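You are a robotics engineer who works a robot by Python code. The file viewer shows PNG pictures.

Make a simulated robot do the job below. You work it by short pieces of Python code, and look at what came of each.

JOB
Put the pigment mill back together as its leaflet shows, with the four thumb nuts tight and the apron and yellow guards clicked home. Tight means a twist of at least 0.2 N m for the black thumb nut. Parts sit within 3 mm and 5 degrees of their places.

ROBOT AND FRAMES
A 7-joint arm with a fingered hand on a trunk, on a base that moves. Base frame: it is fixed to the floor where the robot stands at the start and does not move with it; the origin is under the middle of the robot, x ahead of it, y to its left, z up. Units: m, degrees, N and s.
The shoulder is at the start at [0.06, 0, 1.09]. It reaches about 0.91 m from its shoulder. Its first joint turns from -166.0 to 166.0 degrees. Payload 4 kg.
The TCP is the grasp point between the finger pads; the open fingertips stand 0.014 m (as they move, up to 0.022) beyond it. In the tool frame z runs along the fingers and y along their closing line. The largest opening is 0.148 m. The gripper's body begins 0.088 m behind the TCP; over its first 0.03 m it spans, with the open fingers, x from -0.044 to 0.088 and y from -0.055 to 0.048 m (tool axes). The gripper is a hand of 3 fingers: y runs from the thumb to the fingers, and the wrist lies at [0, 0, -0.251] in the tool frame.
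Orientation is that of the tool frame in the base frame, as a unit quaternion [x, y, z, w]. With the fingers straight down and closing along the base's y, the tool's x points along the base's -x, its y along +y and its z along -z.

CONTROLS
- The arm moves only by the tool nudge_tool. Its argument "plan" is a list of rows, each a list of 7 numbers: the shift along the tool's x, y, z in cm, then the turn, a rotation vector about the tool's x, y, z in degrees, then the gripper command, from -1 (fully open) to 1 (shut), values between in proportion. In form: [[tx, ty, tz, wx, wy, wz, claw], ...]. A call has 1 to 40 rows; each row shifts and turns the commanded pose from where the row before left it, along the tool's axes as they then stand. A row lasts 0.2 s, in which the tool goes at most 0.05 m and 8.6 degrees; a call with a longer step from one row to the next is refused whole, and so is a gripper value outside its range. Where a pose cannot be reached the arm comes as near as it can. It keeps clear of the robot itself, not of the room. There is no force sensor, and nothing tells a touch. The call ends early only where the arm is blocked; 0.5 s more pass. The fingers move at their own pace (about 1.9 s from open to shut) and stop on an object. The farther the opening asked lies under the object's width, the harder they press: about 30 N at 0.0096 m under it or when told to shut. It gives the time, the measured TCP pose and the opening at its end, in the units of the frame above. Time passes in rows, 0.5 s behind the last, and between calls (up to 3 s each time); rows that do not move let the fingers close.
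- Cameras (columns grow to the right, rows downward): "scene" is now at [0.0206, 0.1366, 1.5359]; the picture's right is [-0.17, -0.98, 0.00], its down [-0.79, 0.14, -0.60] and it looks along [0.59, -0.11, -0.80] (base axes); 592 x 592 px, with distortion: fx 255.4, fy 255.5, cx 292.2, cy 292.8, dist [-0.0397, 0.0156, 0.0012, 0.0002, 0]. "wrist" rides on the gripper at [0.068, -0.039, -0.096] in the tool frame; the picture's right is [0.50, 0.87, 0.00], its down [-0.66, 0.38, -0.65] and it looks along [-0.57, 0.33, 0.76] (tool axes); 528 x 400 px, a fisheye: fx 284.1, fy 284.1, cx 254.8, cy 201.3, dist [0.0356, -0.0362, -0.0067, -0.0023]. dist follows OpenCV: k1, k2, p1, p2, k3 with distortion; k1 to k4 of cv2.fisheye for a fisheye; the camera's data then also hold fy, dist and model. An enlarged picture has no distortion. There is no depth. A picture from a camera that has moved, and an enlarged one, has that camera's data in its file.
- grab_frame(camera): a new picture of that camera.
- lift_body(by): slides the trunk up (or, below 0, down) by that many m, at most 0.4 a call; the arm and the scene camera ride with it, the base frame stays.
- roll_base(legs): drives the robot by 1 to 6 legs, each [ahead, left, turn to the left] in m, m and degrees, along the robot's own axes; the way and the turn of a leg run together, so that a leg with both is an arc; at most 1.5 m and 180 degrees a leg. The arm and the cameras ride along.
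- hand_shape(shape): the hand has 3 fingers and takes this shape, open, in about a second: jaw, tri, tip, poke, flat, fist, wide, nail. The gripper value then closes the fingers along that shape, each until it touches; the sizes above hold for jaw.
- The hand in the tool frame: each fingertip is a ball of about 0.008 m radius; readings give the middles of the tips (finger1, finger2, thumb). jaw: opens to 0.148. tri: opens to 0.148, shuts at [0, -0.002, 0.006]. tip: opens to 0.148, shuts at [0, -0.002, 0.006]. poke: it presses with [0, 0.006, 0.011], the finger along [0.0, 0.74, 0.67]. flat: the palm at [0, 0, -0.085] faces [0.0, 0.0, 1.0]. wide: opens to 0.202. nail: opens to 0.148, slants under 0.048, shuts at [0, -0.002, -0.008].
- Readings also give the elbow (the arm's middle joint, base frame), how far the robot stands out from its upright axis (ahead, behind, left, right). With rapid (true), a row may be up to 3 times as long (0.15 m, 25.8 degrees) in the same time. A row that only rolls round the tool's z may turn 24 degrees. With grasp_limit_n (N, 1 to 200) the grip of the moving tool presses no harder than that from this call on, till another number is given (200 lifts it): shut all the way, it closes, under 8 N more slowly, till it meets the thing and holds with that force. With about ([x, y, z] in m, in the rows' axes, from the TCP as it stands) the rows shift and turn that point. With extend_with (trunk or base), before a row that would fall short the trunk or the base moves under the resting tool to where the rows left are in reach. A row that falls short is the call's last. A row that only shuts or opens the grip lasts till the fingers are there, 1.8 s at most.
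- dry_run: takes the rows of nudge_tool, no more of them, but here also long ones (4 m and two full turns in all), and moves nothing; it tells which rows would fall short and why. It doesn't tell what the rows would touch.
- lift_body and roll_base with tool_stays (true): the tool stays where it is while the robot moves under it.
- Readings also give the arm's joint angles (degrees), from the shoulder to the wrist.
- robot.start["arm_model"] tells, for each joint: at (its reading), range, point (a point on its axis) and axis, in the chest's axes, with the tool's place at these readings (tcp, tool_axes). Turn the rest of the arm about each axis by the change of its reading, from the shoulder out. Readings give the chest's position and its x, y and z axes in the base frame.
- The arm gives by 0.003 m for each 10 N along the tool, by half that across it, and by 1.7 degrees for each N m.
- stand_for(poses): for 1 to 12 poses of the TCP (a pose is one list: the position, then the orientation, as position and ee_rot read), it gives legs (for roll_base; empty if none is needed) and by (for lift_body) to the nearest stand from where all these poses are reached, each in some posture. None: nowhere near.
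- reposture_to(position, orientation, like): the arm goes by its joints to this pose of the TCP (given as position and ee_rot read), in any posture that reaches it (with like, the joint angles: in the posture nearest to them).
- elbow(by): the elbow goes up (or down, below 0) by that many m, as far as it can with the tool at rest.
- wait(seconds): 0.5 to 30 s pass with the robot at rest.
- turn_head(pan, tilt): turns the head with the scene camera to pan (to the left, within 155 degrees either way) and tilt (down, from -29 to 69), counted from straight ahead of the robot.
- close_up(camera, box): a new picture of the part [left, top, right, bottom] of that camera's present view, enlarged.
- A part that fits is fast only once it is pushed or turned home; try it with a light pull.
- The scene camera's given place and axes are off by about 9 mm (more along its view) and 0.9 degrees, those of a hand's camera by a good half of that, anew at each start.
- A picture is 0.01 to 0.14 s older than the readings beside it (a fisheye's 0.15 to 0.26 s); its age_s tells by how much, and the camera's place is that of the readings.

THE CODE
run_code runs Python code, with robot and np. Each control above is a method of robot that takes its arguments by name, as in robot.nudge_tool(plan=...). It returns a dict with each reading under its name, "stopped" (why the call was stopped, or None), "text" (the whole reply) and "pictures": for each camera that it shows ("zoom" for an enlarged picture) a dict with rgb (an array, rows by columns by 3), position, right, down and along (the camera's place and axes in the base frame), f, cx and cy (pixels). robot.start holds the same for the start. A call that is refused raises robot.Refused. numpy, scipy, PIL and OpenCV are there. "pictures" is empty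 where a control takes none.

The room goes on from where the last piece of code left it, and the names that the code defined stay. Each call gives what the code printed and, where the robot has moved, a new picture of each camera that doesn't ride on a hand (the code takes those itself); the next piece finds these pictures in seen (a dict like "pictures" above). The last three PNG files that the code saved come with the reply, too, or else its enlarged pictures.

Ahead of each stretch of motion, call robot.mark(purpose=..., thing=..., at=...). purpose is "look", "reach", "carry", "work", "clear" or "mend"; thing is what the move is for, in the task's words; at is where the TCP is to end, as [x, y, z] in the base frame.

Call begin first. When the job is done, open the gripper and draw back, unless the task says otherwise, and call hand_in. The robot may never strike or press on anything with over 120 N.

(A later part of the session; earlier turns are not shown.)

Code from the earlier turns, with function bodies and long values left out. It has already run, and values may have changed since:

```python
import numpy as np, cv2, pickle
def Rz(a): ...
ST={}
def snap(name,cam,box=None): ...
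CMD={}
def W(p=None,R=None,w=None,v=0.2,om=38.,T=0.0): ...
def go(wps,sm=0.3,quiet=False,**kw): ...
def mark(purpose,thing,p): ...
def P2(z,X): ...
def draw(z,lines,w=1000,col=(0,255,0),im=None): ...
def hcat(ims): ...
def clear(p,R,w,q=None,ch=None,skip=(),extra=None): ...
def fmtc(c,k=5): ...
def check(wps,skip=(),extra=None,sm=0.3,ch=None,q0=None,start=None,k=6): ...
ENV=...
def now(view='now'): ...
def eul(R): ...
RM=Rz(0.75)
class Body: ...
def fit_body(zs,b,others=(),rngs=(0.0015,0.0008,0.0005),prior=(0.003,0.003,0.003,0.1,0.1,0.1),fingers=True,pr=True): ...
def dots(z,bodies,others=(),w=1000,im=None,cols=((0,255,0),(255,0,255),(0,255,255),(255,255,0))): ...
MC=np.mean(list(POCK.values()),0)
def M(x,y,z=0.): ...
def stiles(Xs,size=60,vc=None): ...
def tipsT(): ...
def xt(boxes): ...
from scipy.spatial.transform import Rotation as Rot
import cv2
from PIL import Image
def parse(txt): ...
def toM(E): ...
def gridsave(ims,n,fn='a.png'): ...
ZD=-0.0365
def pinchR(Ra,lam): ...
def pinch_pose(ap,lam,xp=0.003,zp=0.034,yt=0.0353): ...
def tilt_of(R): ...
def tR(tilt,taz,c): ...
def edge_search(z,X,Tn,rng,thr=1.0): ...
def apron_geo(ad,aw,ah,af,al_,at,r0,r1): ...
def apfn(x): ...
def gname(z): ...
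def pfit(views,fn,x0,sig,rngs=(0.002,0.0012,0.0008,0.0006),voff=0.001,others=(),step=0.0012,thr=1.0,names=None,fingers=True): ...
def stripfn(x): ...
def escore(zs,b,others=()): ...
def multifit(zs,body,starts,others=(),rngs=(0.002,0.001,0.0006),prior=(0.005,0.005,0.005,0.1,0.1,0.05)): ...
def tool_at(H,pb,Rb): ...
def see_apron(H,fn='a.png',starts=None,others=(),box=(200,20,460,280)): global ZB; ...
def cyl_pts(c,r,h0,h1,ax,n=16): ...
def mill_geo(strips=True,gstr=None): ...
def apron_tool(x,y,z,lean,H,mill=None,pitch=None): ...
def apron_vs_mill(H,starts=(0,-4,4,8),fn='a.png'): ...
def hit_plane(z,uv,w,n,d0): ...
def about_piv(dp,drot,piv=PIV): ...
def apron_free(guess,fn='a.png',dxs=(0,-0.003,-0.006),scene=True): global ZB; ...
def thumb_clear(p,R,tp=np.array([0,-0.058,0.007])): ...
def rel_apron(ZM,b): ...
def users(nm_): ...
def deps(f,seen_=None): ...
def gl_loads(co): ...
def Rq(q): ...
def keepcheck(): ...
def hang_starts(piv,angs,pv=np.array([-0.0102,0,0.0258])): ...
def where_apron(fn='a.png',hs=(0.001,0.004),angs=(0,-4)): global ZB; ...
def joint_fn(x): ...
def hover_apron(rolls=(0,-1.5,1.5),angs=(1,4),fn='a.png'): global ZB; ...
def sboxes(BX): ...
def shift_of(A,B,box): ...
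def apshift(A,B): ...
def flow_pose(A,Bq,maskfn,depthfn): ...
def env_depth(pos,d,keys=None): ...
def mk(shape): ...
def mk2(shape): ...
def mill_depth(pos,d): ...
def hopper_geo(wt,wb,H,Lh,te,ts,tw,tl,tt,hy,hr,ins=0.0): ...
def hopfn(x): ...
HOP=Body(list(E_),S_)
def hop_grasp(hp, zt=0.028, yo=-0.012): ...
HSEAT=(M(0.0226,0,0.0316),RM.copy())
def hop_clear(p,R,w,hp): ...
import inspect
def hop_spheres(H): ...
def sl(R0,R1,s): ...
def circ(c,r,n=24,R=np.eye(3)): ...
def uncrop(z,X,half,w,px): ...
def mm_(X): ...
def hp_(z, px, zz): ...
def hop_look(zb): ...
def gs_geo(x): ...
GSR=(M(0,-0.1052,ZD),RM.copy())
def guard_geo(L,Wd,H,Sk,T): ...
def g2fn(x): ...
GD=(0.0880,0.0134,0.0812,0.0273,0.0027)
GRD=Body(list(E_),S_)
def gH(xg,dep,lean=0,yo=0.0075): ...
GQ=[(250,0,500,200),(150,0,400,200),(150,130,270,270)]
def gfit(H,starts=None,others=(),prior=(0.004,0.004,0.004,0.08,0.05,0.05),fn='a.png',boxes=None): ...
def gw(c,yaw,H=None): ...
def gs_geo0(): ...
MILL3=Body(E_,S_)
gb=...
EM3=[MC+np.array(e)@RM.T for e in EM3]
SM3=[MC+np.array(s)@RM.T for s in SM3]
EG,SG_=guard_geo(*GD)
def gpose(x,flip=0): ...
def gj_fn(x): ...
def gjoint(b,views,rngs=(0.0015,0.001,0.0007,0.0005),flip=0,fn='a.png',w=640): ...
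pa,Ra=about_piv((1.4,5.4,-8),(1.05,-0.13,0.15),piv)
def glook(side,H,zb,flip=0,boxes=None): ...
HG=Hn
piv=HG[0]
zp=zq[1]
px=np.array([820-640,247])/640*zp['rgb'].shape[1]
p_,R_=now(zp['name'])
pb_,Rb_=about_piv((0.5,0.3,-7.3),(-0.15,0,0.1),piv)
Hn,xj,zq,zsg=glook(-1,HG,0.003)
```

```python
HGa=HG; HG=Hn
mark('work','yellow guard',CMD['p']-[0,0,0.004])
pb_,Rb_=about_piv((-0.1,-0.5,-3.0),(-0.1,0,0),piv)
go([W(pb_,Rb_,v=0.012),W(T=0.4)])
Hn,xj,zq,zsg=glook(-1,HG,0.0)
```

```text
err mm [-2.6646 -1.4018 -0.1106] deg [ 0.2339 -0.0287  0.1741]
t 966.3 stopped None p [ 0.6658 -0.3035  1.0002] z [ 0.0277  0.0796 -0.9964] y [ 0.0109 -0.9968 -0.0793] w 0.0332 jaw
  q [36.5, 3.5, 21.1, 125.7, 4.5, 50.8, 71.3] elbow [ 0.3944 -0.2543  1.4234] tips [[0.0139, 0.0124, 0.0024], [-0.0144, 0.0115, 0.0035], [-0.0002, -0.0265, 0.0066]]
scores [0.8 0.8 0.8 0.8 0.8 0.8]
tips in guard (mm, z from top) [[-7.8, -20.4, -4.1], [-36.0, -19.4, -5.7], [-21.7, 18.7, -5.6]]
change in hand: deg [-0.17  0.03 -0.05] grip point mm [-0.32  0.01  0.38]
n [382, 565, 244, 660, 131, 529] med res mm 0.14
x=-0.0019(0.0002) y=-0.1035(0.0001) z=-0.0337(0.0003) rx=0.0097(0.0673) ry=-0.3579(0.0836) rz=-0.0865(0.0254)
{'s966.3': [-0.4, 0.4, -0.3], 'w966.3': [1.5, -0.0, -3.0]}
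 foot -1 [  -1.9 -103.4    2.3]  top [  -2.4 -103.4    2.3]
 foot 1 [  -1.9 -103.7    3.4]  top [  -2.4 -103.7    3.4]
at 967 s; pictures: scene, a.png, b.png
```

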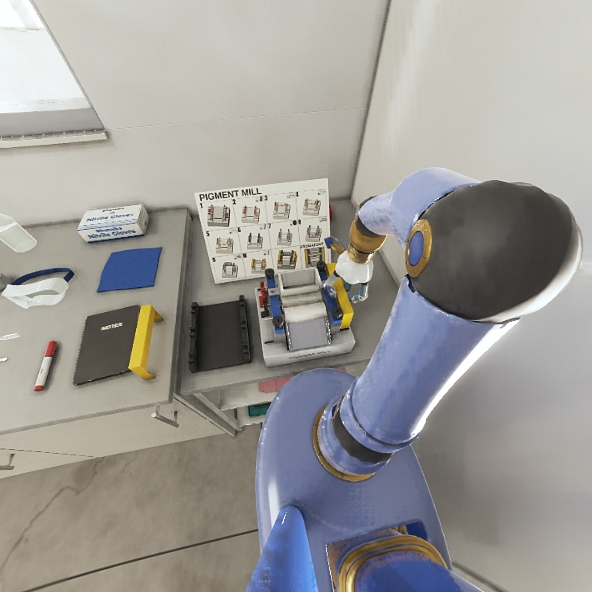

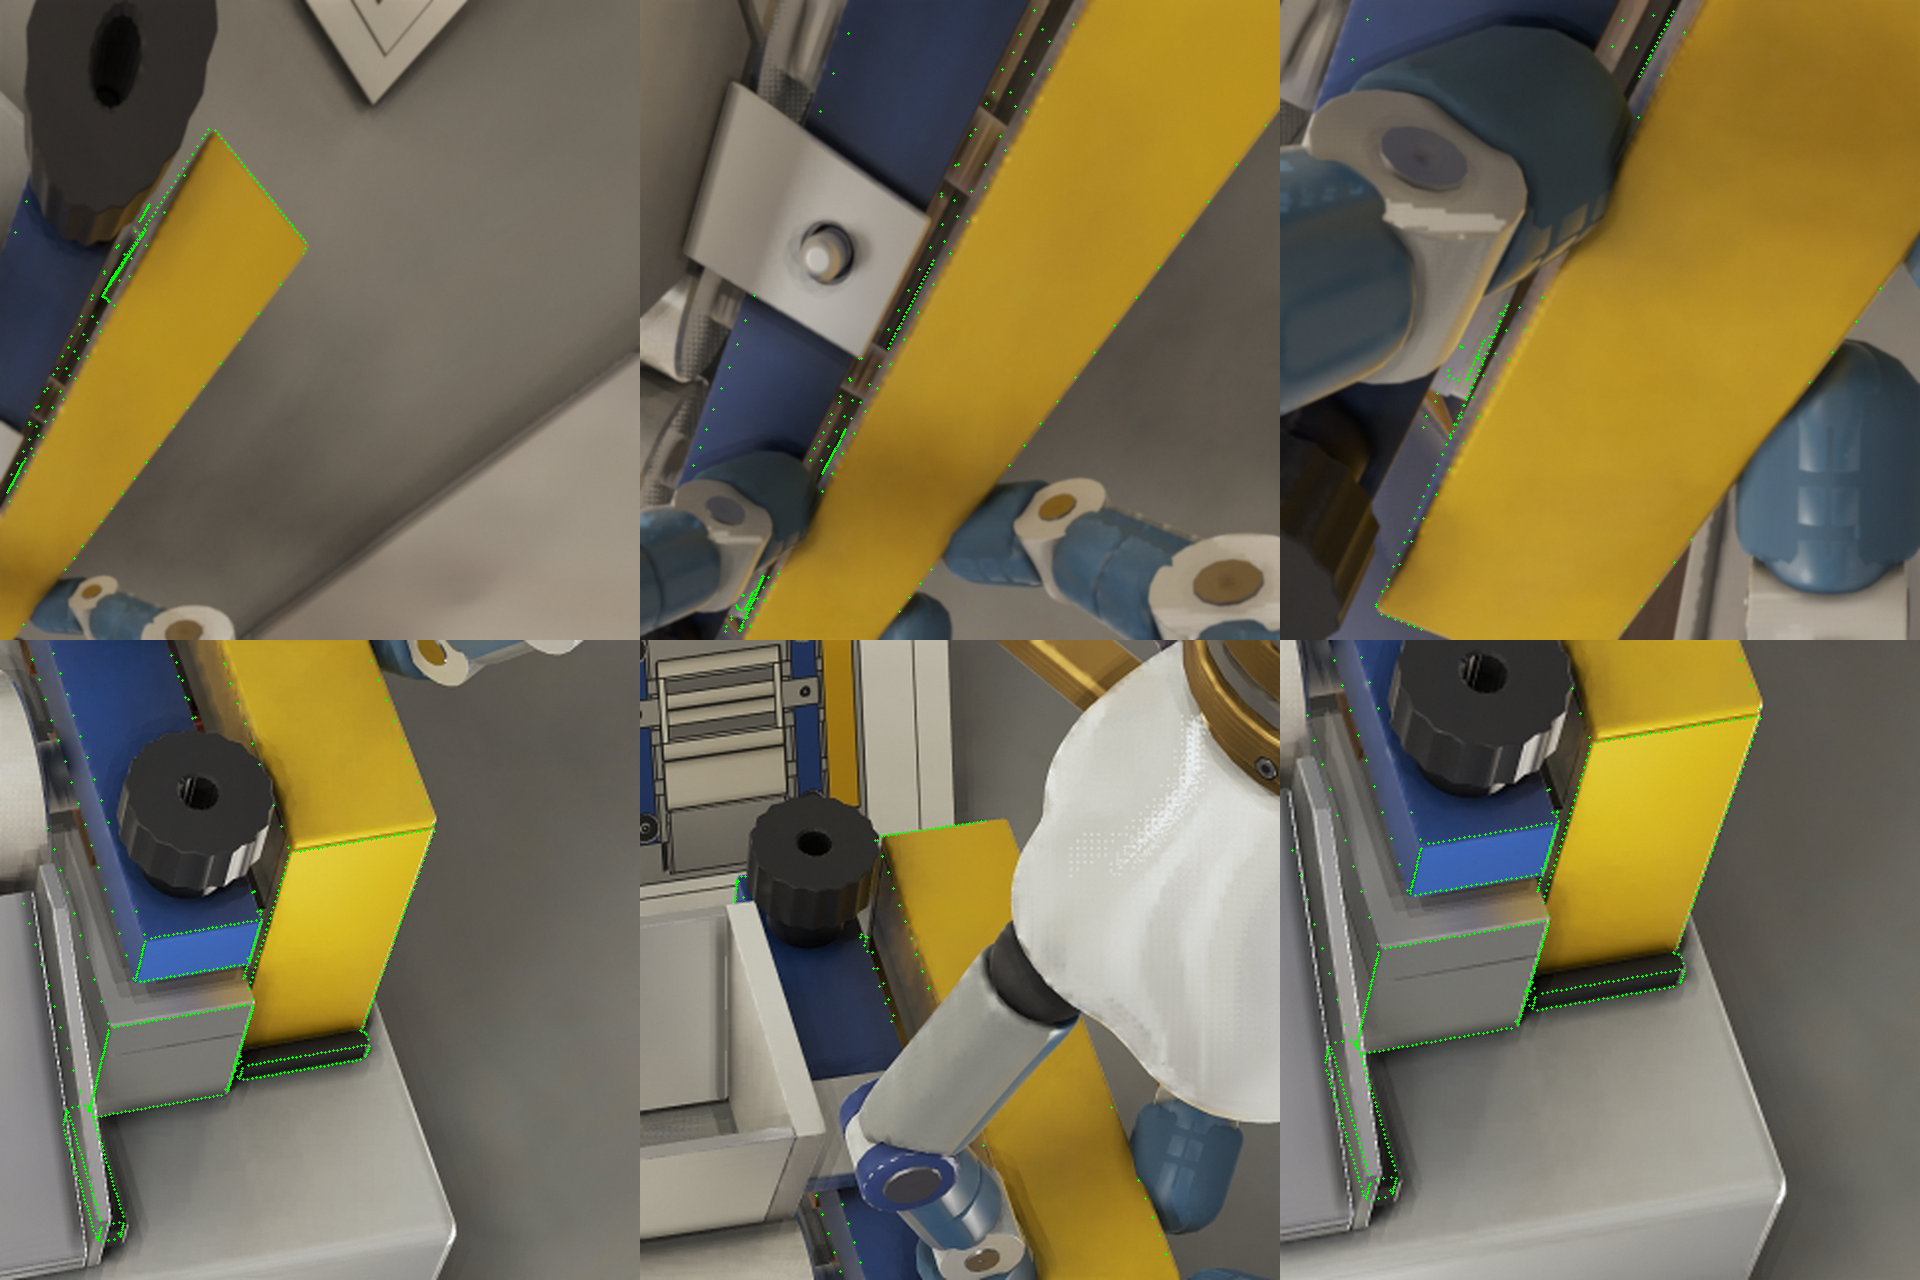

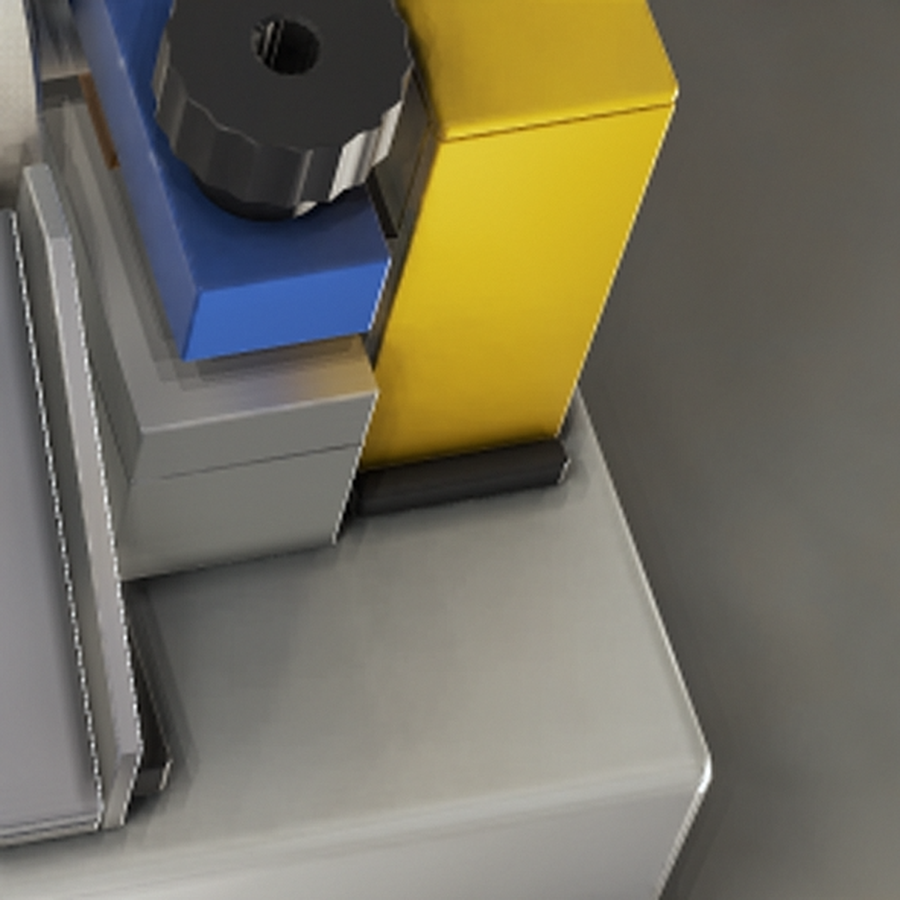

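```python
src=inspect.getsource(pfit).replace("fingers=True):","fingers=True,o0=None):",1).replace("o=np.zeros((nv,3))","o=np.array([(o0 or {}).get(g[0],np.zeros(3)) for g in groups],float)")
exec(src)
def gjoint2(x0,zq,zsg,H,flip=0,fn='a.png',w=640,rngs=(0.0012,0.0008,0.0006,0.0005)):
    p_,R_=now(zq[0]['name']); pb=p_+R_@H[0]
    e=Rot.from_matrix(RM.T@R_@H[1]@Rz(-flip)).as_euler('xyz',degrees=True)
    x0=np.array(x0)/1000+[0,0,ZD]
    ms=fit_body(zsg,MILL3.at(MC,RM),others=[GRD.at(*gpose(np.r_[x0,e]))],prior=(0.002,0.002,0.002,1e-4,1e-4,1e-4),pr=False)
    views=list(zq)+list(zsg)
    x,o=pfit(views,gj_fn,np.r_[x0,e],[0.002,0.002,0.002,1.5,1.5,1.0],rngs=rngs,voff=0.002,names=['x','y','z','rx','ry','rz'],o0={'w':pb-M(*x0),'s':ms.p-MC})
    p,R=gpose(x)
    for s in (-1,1): print(' foot',s,mm_(p+R@np.array([s*GD[0],0,0])).round(1)-[s*88.0,0,ZD*1000],' top',mm_(p+R@np.array([s*GD[0],0,GD[2]])).round(1)-[s*88.0,0,(ZD+GD[2])*1000])
    E,S=gj_fn(x)
    if fn: gridsave([np.array(dots(z_,[Body([e+o[gname(z_)] for e in E],[s+o[gname(z_)] for s in S])],w=w)) for z_ in views],3,fn)
    return x,o
xj,oj=gjoint2((0.3,-104.9,1.0),zq,zsg,Hn)
xj,oj=gjoint2((0.0,-105,0.0),zq,zsg,Hn,fn=None)
```

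```text
n [455, 655, 268, 701, 177, 559] med res mm 0.13
x=-0.0002(0.0001) y=-0.1048(0.0001) z=-0.0345(0.0003) rx=0.0527(0.0663) ry=-0.5080(0.0811) rz=-0.1329(0.0243)
{'s966.3': [0.8, -0.2, -2.6], 'w966.3': [-0.0, 1.3, -2.3]}
 foot -1 [  -0.2 -104.6    1.2]  top [  -0.9 -104.7    1.2]
 foot 1 [  -0.2 -105.     2.8]  top [  -0.9 -105.1    2.8]
n [454, 667, 271, 696, 176, 555] med res mm 0.14
x=0.0000(0.0001) y=-0.1049(0.0001) z=-0.0349(0.0003) rx=0.0329(0.0675) ry=-0.7521(0.0841) rz=-0.1274(0.0244)
{'s966.3': [0.6, -0.1, -2.1], 'w966.3': [-0.1, 1.3, -1.8]}
 foot -1 [   0.  -104.7    0.4]  top [  -1.  -104.7    0.4]
 foot 1 [   0.  -105.1    2.7]  top [  -1.  -105.1    2.7]
at 967 s; pictures: a.png
```

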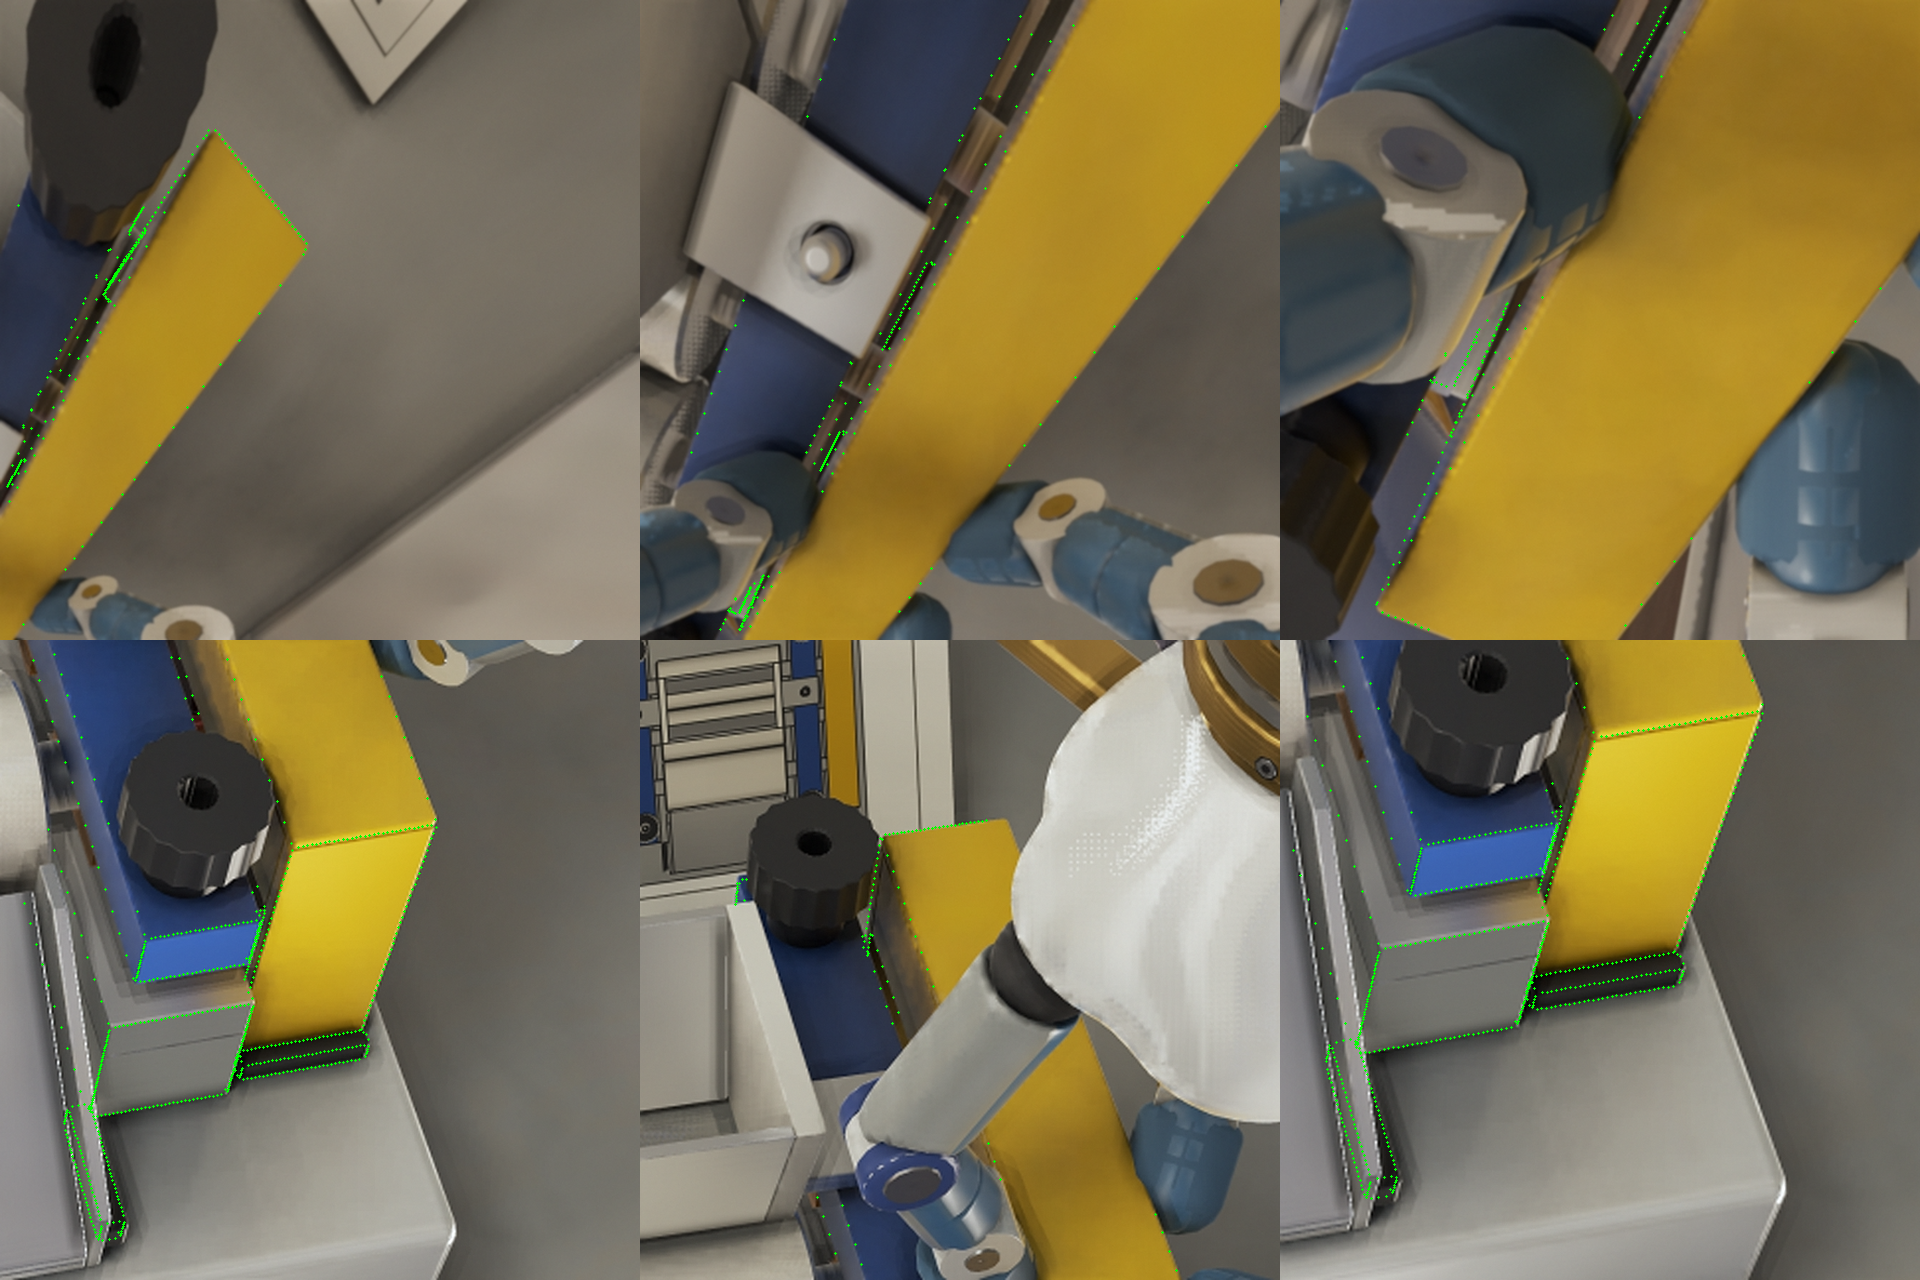

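```python
zf=snap('tmpfull','scene')
cF=P2(zf,M(-0.088,-0.1,0.02))[0]; cR=P2(zf,M(0.085,-0.095,0.045))[0]
GBX=[[int(cF[0]-20),int(cF[1]-20),int(cF[0]+20),int(cF[1]+20)],[int(cR[0]-16),int(cR[1]-16),int(cR[0]+16),int(cR[1]+16)]]
A0=sboxes(GBX)
HG=Hn
pb_,Rb_=about_piv((0.0,-0.1,-3.0),(0,0.3,0),piv)
go([W(pb_,Rb_,v=0.012),W(T=0.4)])
A1=sboxes(GBX)
Hn,gb,zq=gfit(HG,starts=[(0,0,dz,0,ry) for dz in (0,0.001) for ry in (-1,0,1)],prior=(0.002,0.002,0.002,0.03,0.03,0.03),fn=None,others=[MILL3.at(MC,RM)])
zsg=stiles([M(-0.088,-0.105,ZD+0.03),M(0.06,-0.105,0.03)],size=45)
xj,oj=gjoint2((0.0,-105,0.5),zq,zsg,Hn,fn=None)
gridsave([z_['rgb'] for z_ in (A0[0],A1[0],A0[1],A1[1])],2,'a.png')
```

```text
err mm [-3.0497 -1.1114  2.2748] deg [ 0.1158 -0.4378  0.2941]
t 968.0 stopped None p [ 0.6658 -0.3033  0.9997] z [ 0.0294  0.0775 -0.9966] y [ 0.0131 -0.9969 -0.0772] w 0.034 jaw
  q [36.5, 3.6, 21.1, 125.7, 4.4, 50.7, 71.3] elbow [ 0.3945 -0.2559  1.4269] tips [[0.0139, 0.0124, 0.0024], [-0.0144, 0.0115, 0.0035], [-0.0002, -0.0265, 0.0066]]
scores [0.79 0.78 0.78 0.7  0.7  0.69]
tips in guard (mm, z from top) [[-7.7, -20.3, -4.6], [-36.0, -19.3, -6.2], [-21.7, 18.8, -6.0]]
change in hand: deg [-0.15  0.09 -0.03] grip point mm [-0.02 -0.1   0.42]
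n [450, 661, 278, 684, 185] med res mm 0.13
x=0.0001(0.0002) y=-0.1049(0.0001) z=-0.0356(0.0003) rx=0.0164(0.0680) ry=-0.4125(0.0987) rz=-0.0165(0.0249)
{'s968.0': [-0.1, 0.3, -0.4], 'w968.0': [-0.5, 1.2, -0.6]}
 foot -1 [   0.1 -104.9    0.3]  top [  -0.4 -104.9    0.3]
 foot 1 [   0.1 -104.9    1.5]  top [  -0.5 -104.9    1.5]
at 968 s; pictures: scene, a.png
```

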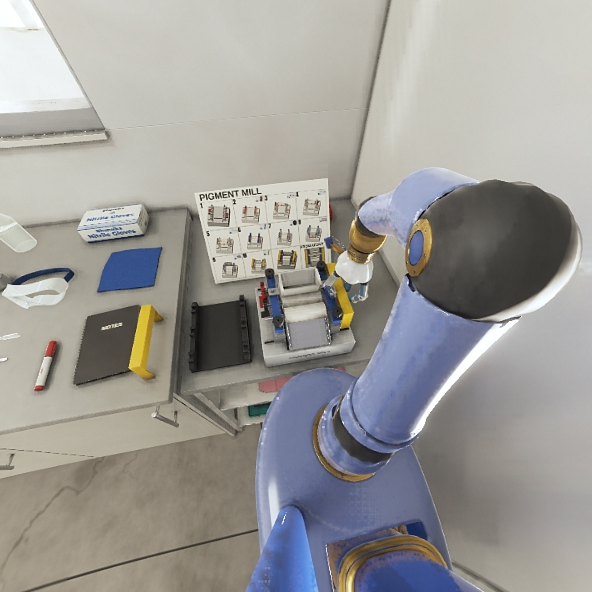

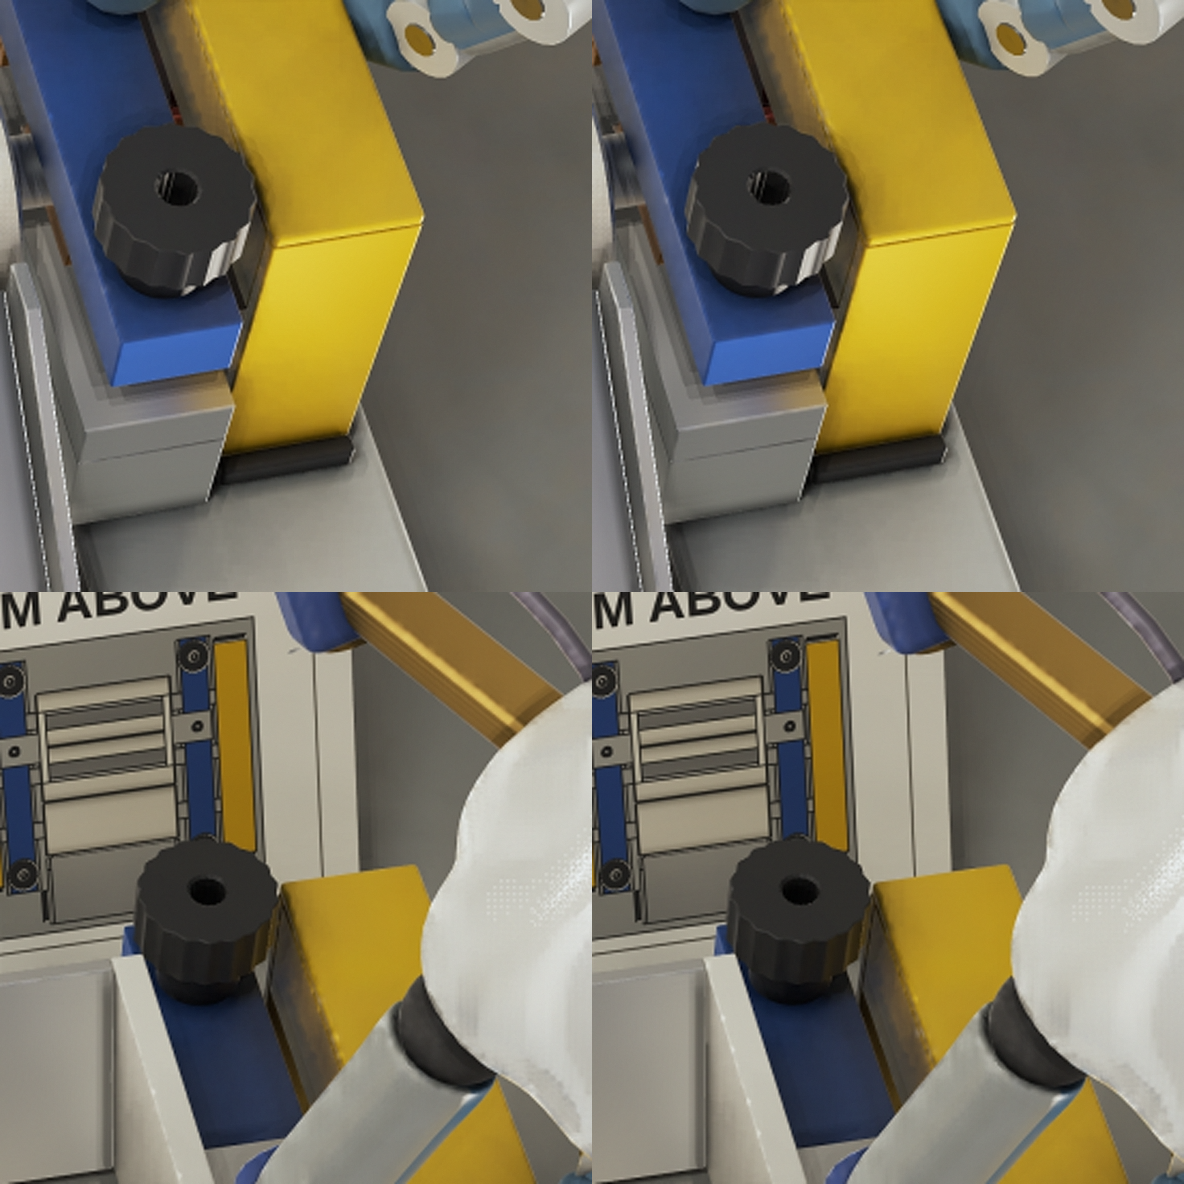

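```python
def gshift(A,B):
    f=shift_of(A[0],B[0],(330,200,480,300))-shift_of(A[0],B[0],(110,130,270,330))*[1,1,0]
    r=shift_of(A[1],B[1],(310,270,440,340))-shift_of(A[1],B[1],(150,270,290,400))*[1,1,0]
    print('front top px',f,' rear top px',r)
gshift(A0,A1)
HG=Hn
pb_,Rb_=about_piv((0.0,0,3.8),(0,0,0),piv)
go([W(pb_,Rb_,v=0.015),W(T=0.2)],grasp_limit_n=3)
A2=sboxes(GBX); gshift(A1,A2)
Hn,gb,zq=gfit(HG,starts=[(0,0,dz,0,ry) for dz in (0,-0.001) for ry in (-0.7,0,0.7)],prior=(0.002,0.002,0.002,0.03,0.03,0.03),fn=None,others=[MILL3.at(MC,RM)])
print(ST['fingertips'])
```

```text
front top px [-0.2  -0.14  0.99]  rear top px [-0.16  0.11  1.  ]
err mm [-2.7956 -1.3672 -0.8252] deg [-0.208  -0.1746  0.2884]
t 969.2 stopped None p [ 0.666  -0.3036  1.0004] z [ 0.0249  0.0719 -0.9971] y [ 0.0127 -0.9974 -0.0716] w 0.0343 jaw
  q [36.3, 3.5, 21.1, 125.7, 4.1, 50.9, 71.7] elbow [ 0.3946 -0.2511  1.4263] tips [[0.015, 0.0124, 0.0037], [-0.0146, 0.0119, 0.0041], [0.0005, -0.027, 0.0062]]
front top px [0.24 0.84 0.99]  rear top px [0.13 0.03 1.  ]
scores [0.8  0.8  0.8  0.8  0.71 0.69]
tips in guard (mm, z from top) [[-6.2, -20.5, -5.3], [-35.8, -20.0, -6.2], [-20.7, 19.0, -5.2]]
change in hand: deg [ 0.45 -0.2  -0.09] grip point mm [-0.36  0.32 -0.48]
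[[0.015, 0.0124, 0.0037], [-0.0146, 0.0119, 0.0041], [0.0005, -0.027, 0.0062]]
at 971 s; pictures: scene, 2489_zoom.png, 2490_zoom.png, 2491_zoom.png
```

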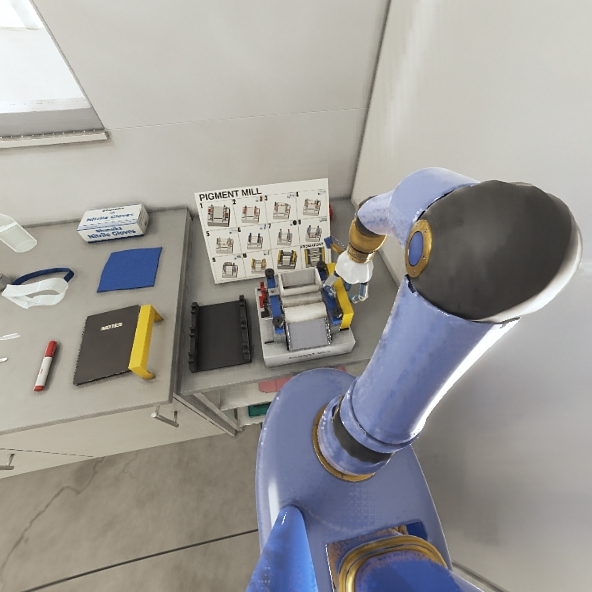

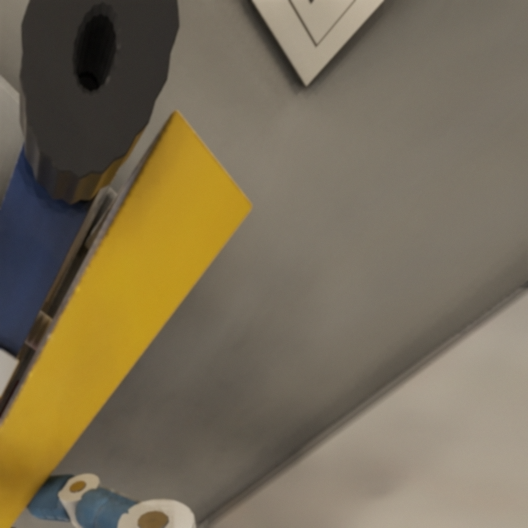

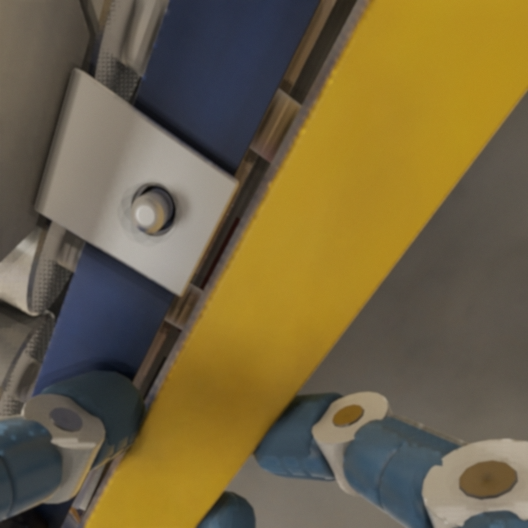

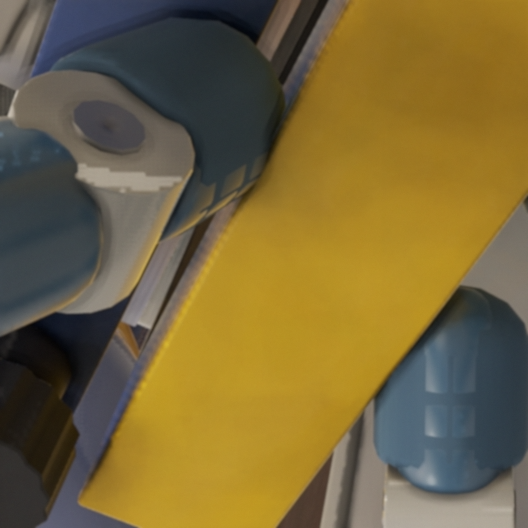

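```python
HG=Hn
pb_,Rb_=about_piv((0.0,0,2.2),(0,0,0),piv)
go([W(pb_,Rb_,v=0.01),W(T=0.2)])
A3=sboxes(GBX); gshift(A2,A3)
Hn,gb,zq=gfit(HG,starts=[(0,0,dz,0,ry) for dz in (0,-0.001,-0.002) for ry in (-0.7,0,0.7)],prior=(0.002,0.002,0.002,0.03,0.03,0.03),fn=None,others=[MILL3.at(MC,RM)])
gridsave([z_['rgb'] for z_ in (A2[0],A3[0],A2[1],A3[1])],2,'a.png')
```

```text
err mm [-1.7907  0.0611 -2.3252] deg [-0.3109 -0.0496  0.2919]
t 974.9 stopped None p [ 0.6671 -0.3022  1.0011] z [ 0.0227  0.0701 -0.9973] y [ 0.0126 -0.9975 -0.0698] w 0.0343 jaw
  q [36.3, 3.4, 21.1, 125.6, 4.1, 51.0, 71.7] elbow [ 0.3946 -0.2511  1.4263] tips [[0.0149, 0.0125, 0.0037], [-0.016, 0.0116, 0.0045], [0.0005, -0.027, 0.0062]]
front top px [-0.97  0.14  0.99]  rear top px [-0.23  0.21  1.  ]
scores [0.78 0.78 0.78 0.78 0.78 0.7 ]
tips in guard (mm, z from top) [[-6.3, -20.6, -4.4], [-37.2, -19.6, -5.8], [-20.7, 19.0, -4.4]]
change in hand: deg [0.03 0.01 0.01] grip point mm [ 0.01 -0.02 -0.83]
at 975 s; pictures: scene, a.png
```

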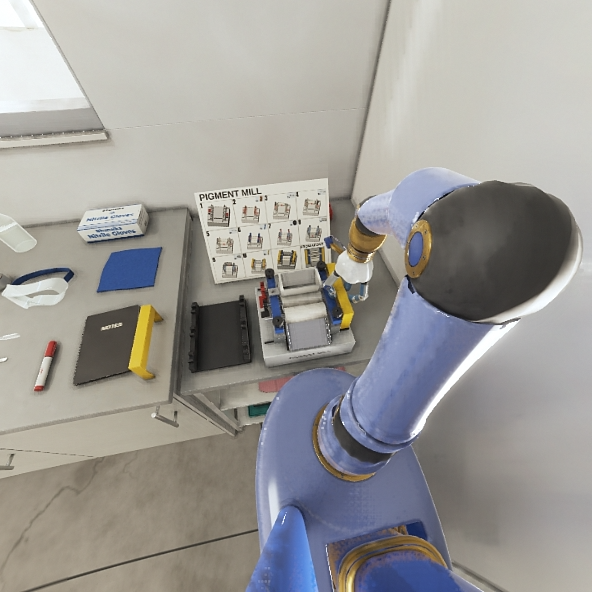

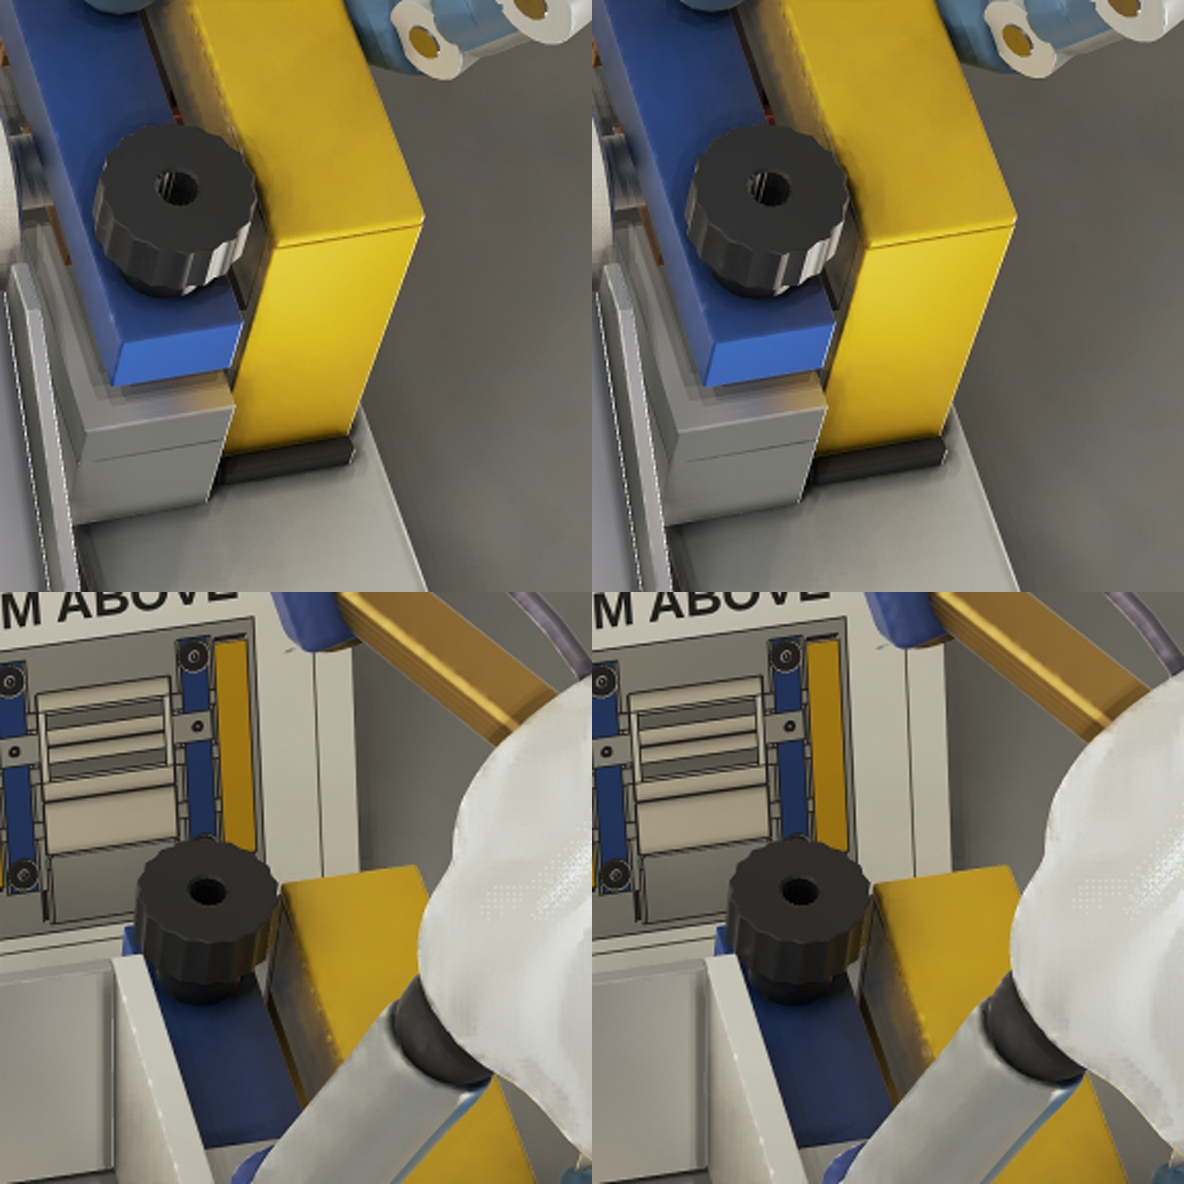

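```python
ENV['guard2']={'c':M(0,-0.1052,ZD+0.0406),'h':np.array([0.088,0.0134,0.0406]),'R':RM.copy()}
p,R=now(); offz=np.array([-0.0018,-0.0007,-0.0012])   # true - commanded, free air
Rp=tool_at(gH(0,0),*GSR)[1]
ptop=M(0.004,-0.1052-0.002,0.0447+0.001+0.014)     # TCP when the shut tips touch the top
print(fmtc(clear(ptop,Rp,0.0)))
p0,R0=CMD['p'],CMD['R']
mark('work','yellow guard',ptop)
wps=[W(p0-[0,0,0.0012],R0,0.05,T=0.5),W(p0+[0,0,0.019],R0,0.05,v=0.06),W(ptop-offz+[0,0,0.008],Rp,0.0,v=0.04,T=0.8),W(ptop-offz+[0,0,0.003],Rp,0.0,T=0.4)]
print(check(wps))
go(wps,grasp_limit_n=30)
A4=sboxes(GBX); gshift(A3,A4)
print(ST['fingertips'])
zq=xt(GQ); p,R=now(zq[0]['name'])
gb=multifit(zq,GRD,[(GSR[0]+[dx,dy,dz],GSR[1]) for dx in (0,) for dy in (-0.001,0.001) for dz in (-0.001,0.001)],prior=(0.003,0.003,0.003,0.02,0.02,0.02))
X=(p+tipsT()@R.T-gb.p)@gb.R; X[:,2]-=GD[2]; print('tips',(X*1000).round(1).tolist(),mm_(gb.p),eul(RM.T@gb.R))
hcat([draw(z_,gb.lines(),w=640) for z_ in zq]).save('a.png')
```

```text
guard2 1(f1), hopper 6(th), rol_mid3 8(th), hoptab 10(th), pinR 13(th)
12 rows; ik err 0.0 mm q end [ 32.   6.  23. 118.  -3.  56.  82.] | guard2 -6(th@0), rol_mid3 2(th@0), capR 3(th@2), hopper 7(th@12), pinR 13(th@12), hoptab 14(th@12)
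[ 32.4241   6.4443  23.3037 118.2073  -3.0672  55.9216  81.872 ]
err mm [-0.9461 -0.7659 -1.8066] deg [-0.1248 -0.1034  0.1519]
t 978.4 stopped None p [ 0.6941 -0.2966  1.0189] z [ 0.0018 -0.0022 -1.    ] y [ 0.0157 -0.9999  0.0022] w 0.0 jaw
  q [32.1, 6.0, 22.8, 118.8, -3.0, 55.7, 81.7] elbow [ 0.411  -0.2546  1.4244] tips [[0.0067, 0.0044, 0.0071], [-0.008, 0.0047, 0.0083], [-0.0004, -0.0073, 0.0071]]
front top px [0.05 0.21 0.99]  rear top px [-26.59  26.73   0.35]
[[0.0067, 0.0044, 0.0071], [-0.008, 0.0047, 0.0083], [-0.0004, -0.0073, 0.0071]]
scores [0.45 0.44 0.44 0.44]
tips [[12.3, -7.3, 9.9], [-2.4, -7.6, 8.9], [5.2, 4.4, 10.1]] [   0.7139 -105.8156  -34.7269] [-0.68 -0.68  0.08]
at 978 s; pictures: scene, a.png
```

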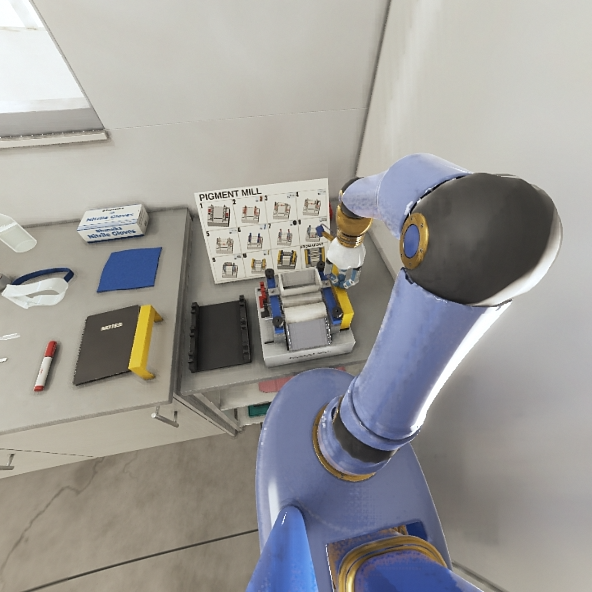

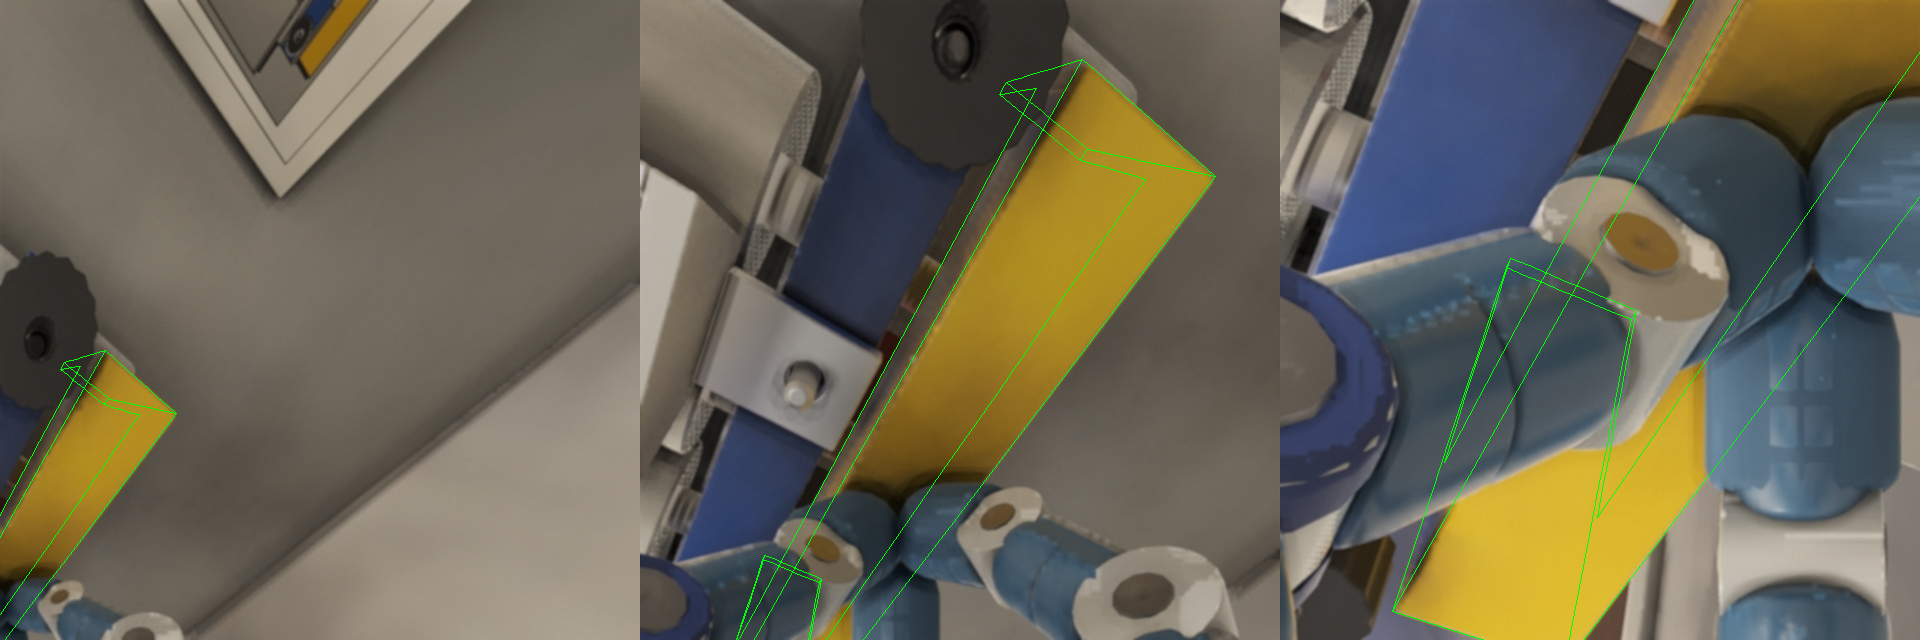

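```python
WB=[(200,0,400,130)]
B0=xt(WB)
go([W(CMD['p']+RM@np.array([0,0.001,-0.0115]),v=0.02),W(T=0.3)])
A5=sboxes(GBX); gshift(A4,A5); B1=xt(WB)
print(ST['fingertips'])
zq=xt(GQ); p,R=now(zq[0]['name'])
gb2=multifit(zq,GRD,[(gb.p+[0,dy,dz],gb.R) for dy in (-0.001,0.001) for dz in (-0.002,0,0.002)],prior=(0.003,0.003,0.003,0.02,0.02,0.02))
X=(p+tipsT()@R.T-gb2.p)@gb2.R; X[:,2]-=GD[2]; print('tips',(X*1000).round(1).tolist(),mm_(gb2.p),eul(RM.T@gb2.R))
gridsave([cv2.resize(z_['rgb'],(800,800)) for z_ in (A4[0],A5[0],B0[0],B1[0])],2,'a.png')
```

```text
err mm [-1.403  -1.5681  7.3934] deg [-0.2605 -0.3209 -0.076 ]
t 979.8 stopped None p [ 0.6936 -0.2964  1.0166] z [ 0.0056 -0.0045 -1.    ] y [ 0.0118 -0.9999  0.0046] w 0.0 jaw
  q [31.9, 6.4, 22.7, 119.2, -3.2, 54.7, 81.9] elbow [ 0.4108 -0.2566  1.4221] tips [[0.0052, 0.0052, 0.005], [-0.0055, 0.0037, 0.005], [-0.0001, -0.004, 0.0048]]
front top px [-0.36  0.37  1.  ]  rear top px [-5.18 17.64  0.99]
[[0.0052, 0.0052, 0.005], [-0.0055, 0.0037, 0.005], [-0.0001, -0.004, 0.0048]]
scores [0.43 0.34 0.33 0.33 0.32 0.31]
tips [[10.5, -6.6, 11.1], [-0.2, -5.2, 11.1], [5.2, 2.6, 11.1]] [   0.0529 -104.248   -37.7865] [ 1.08 -0.6  -0.  ]
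at 980 s; pictures: scene, a.png
```

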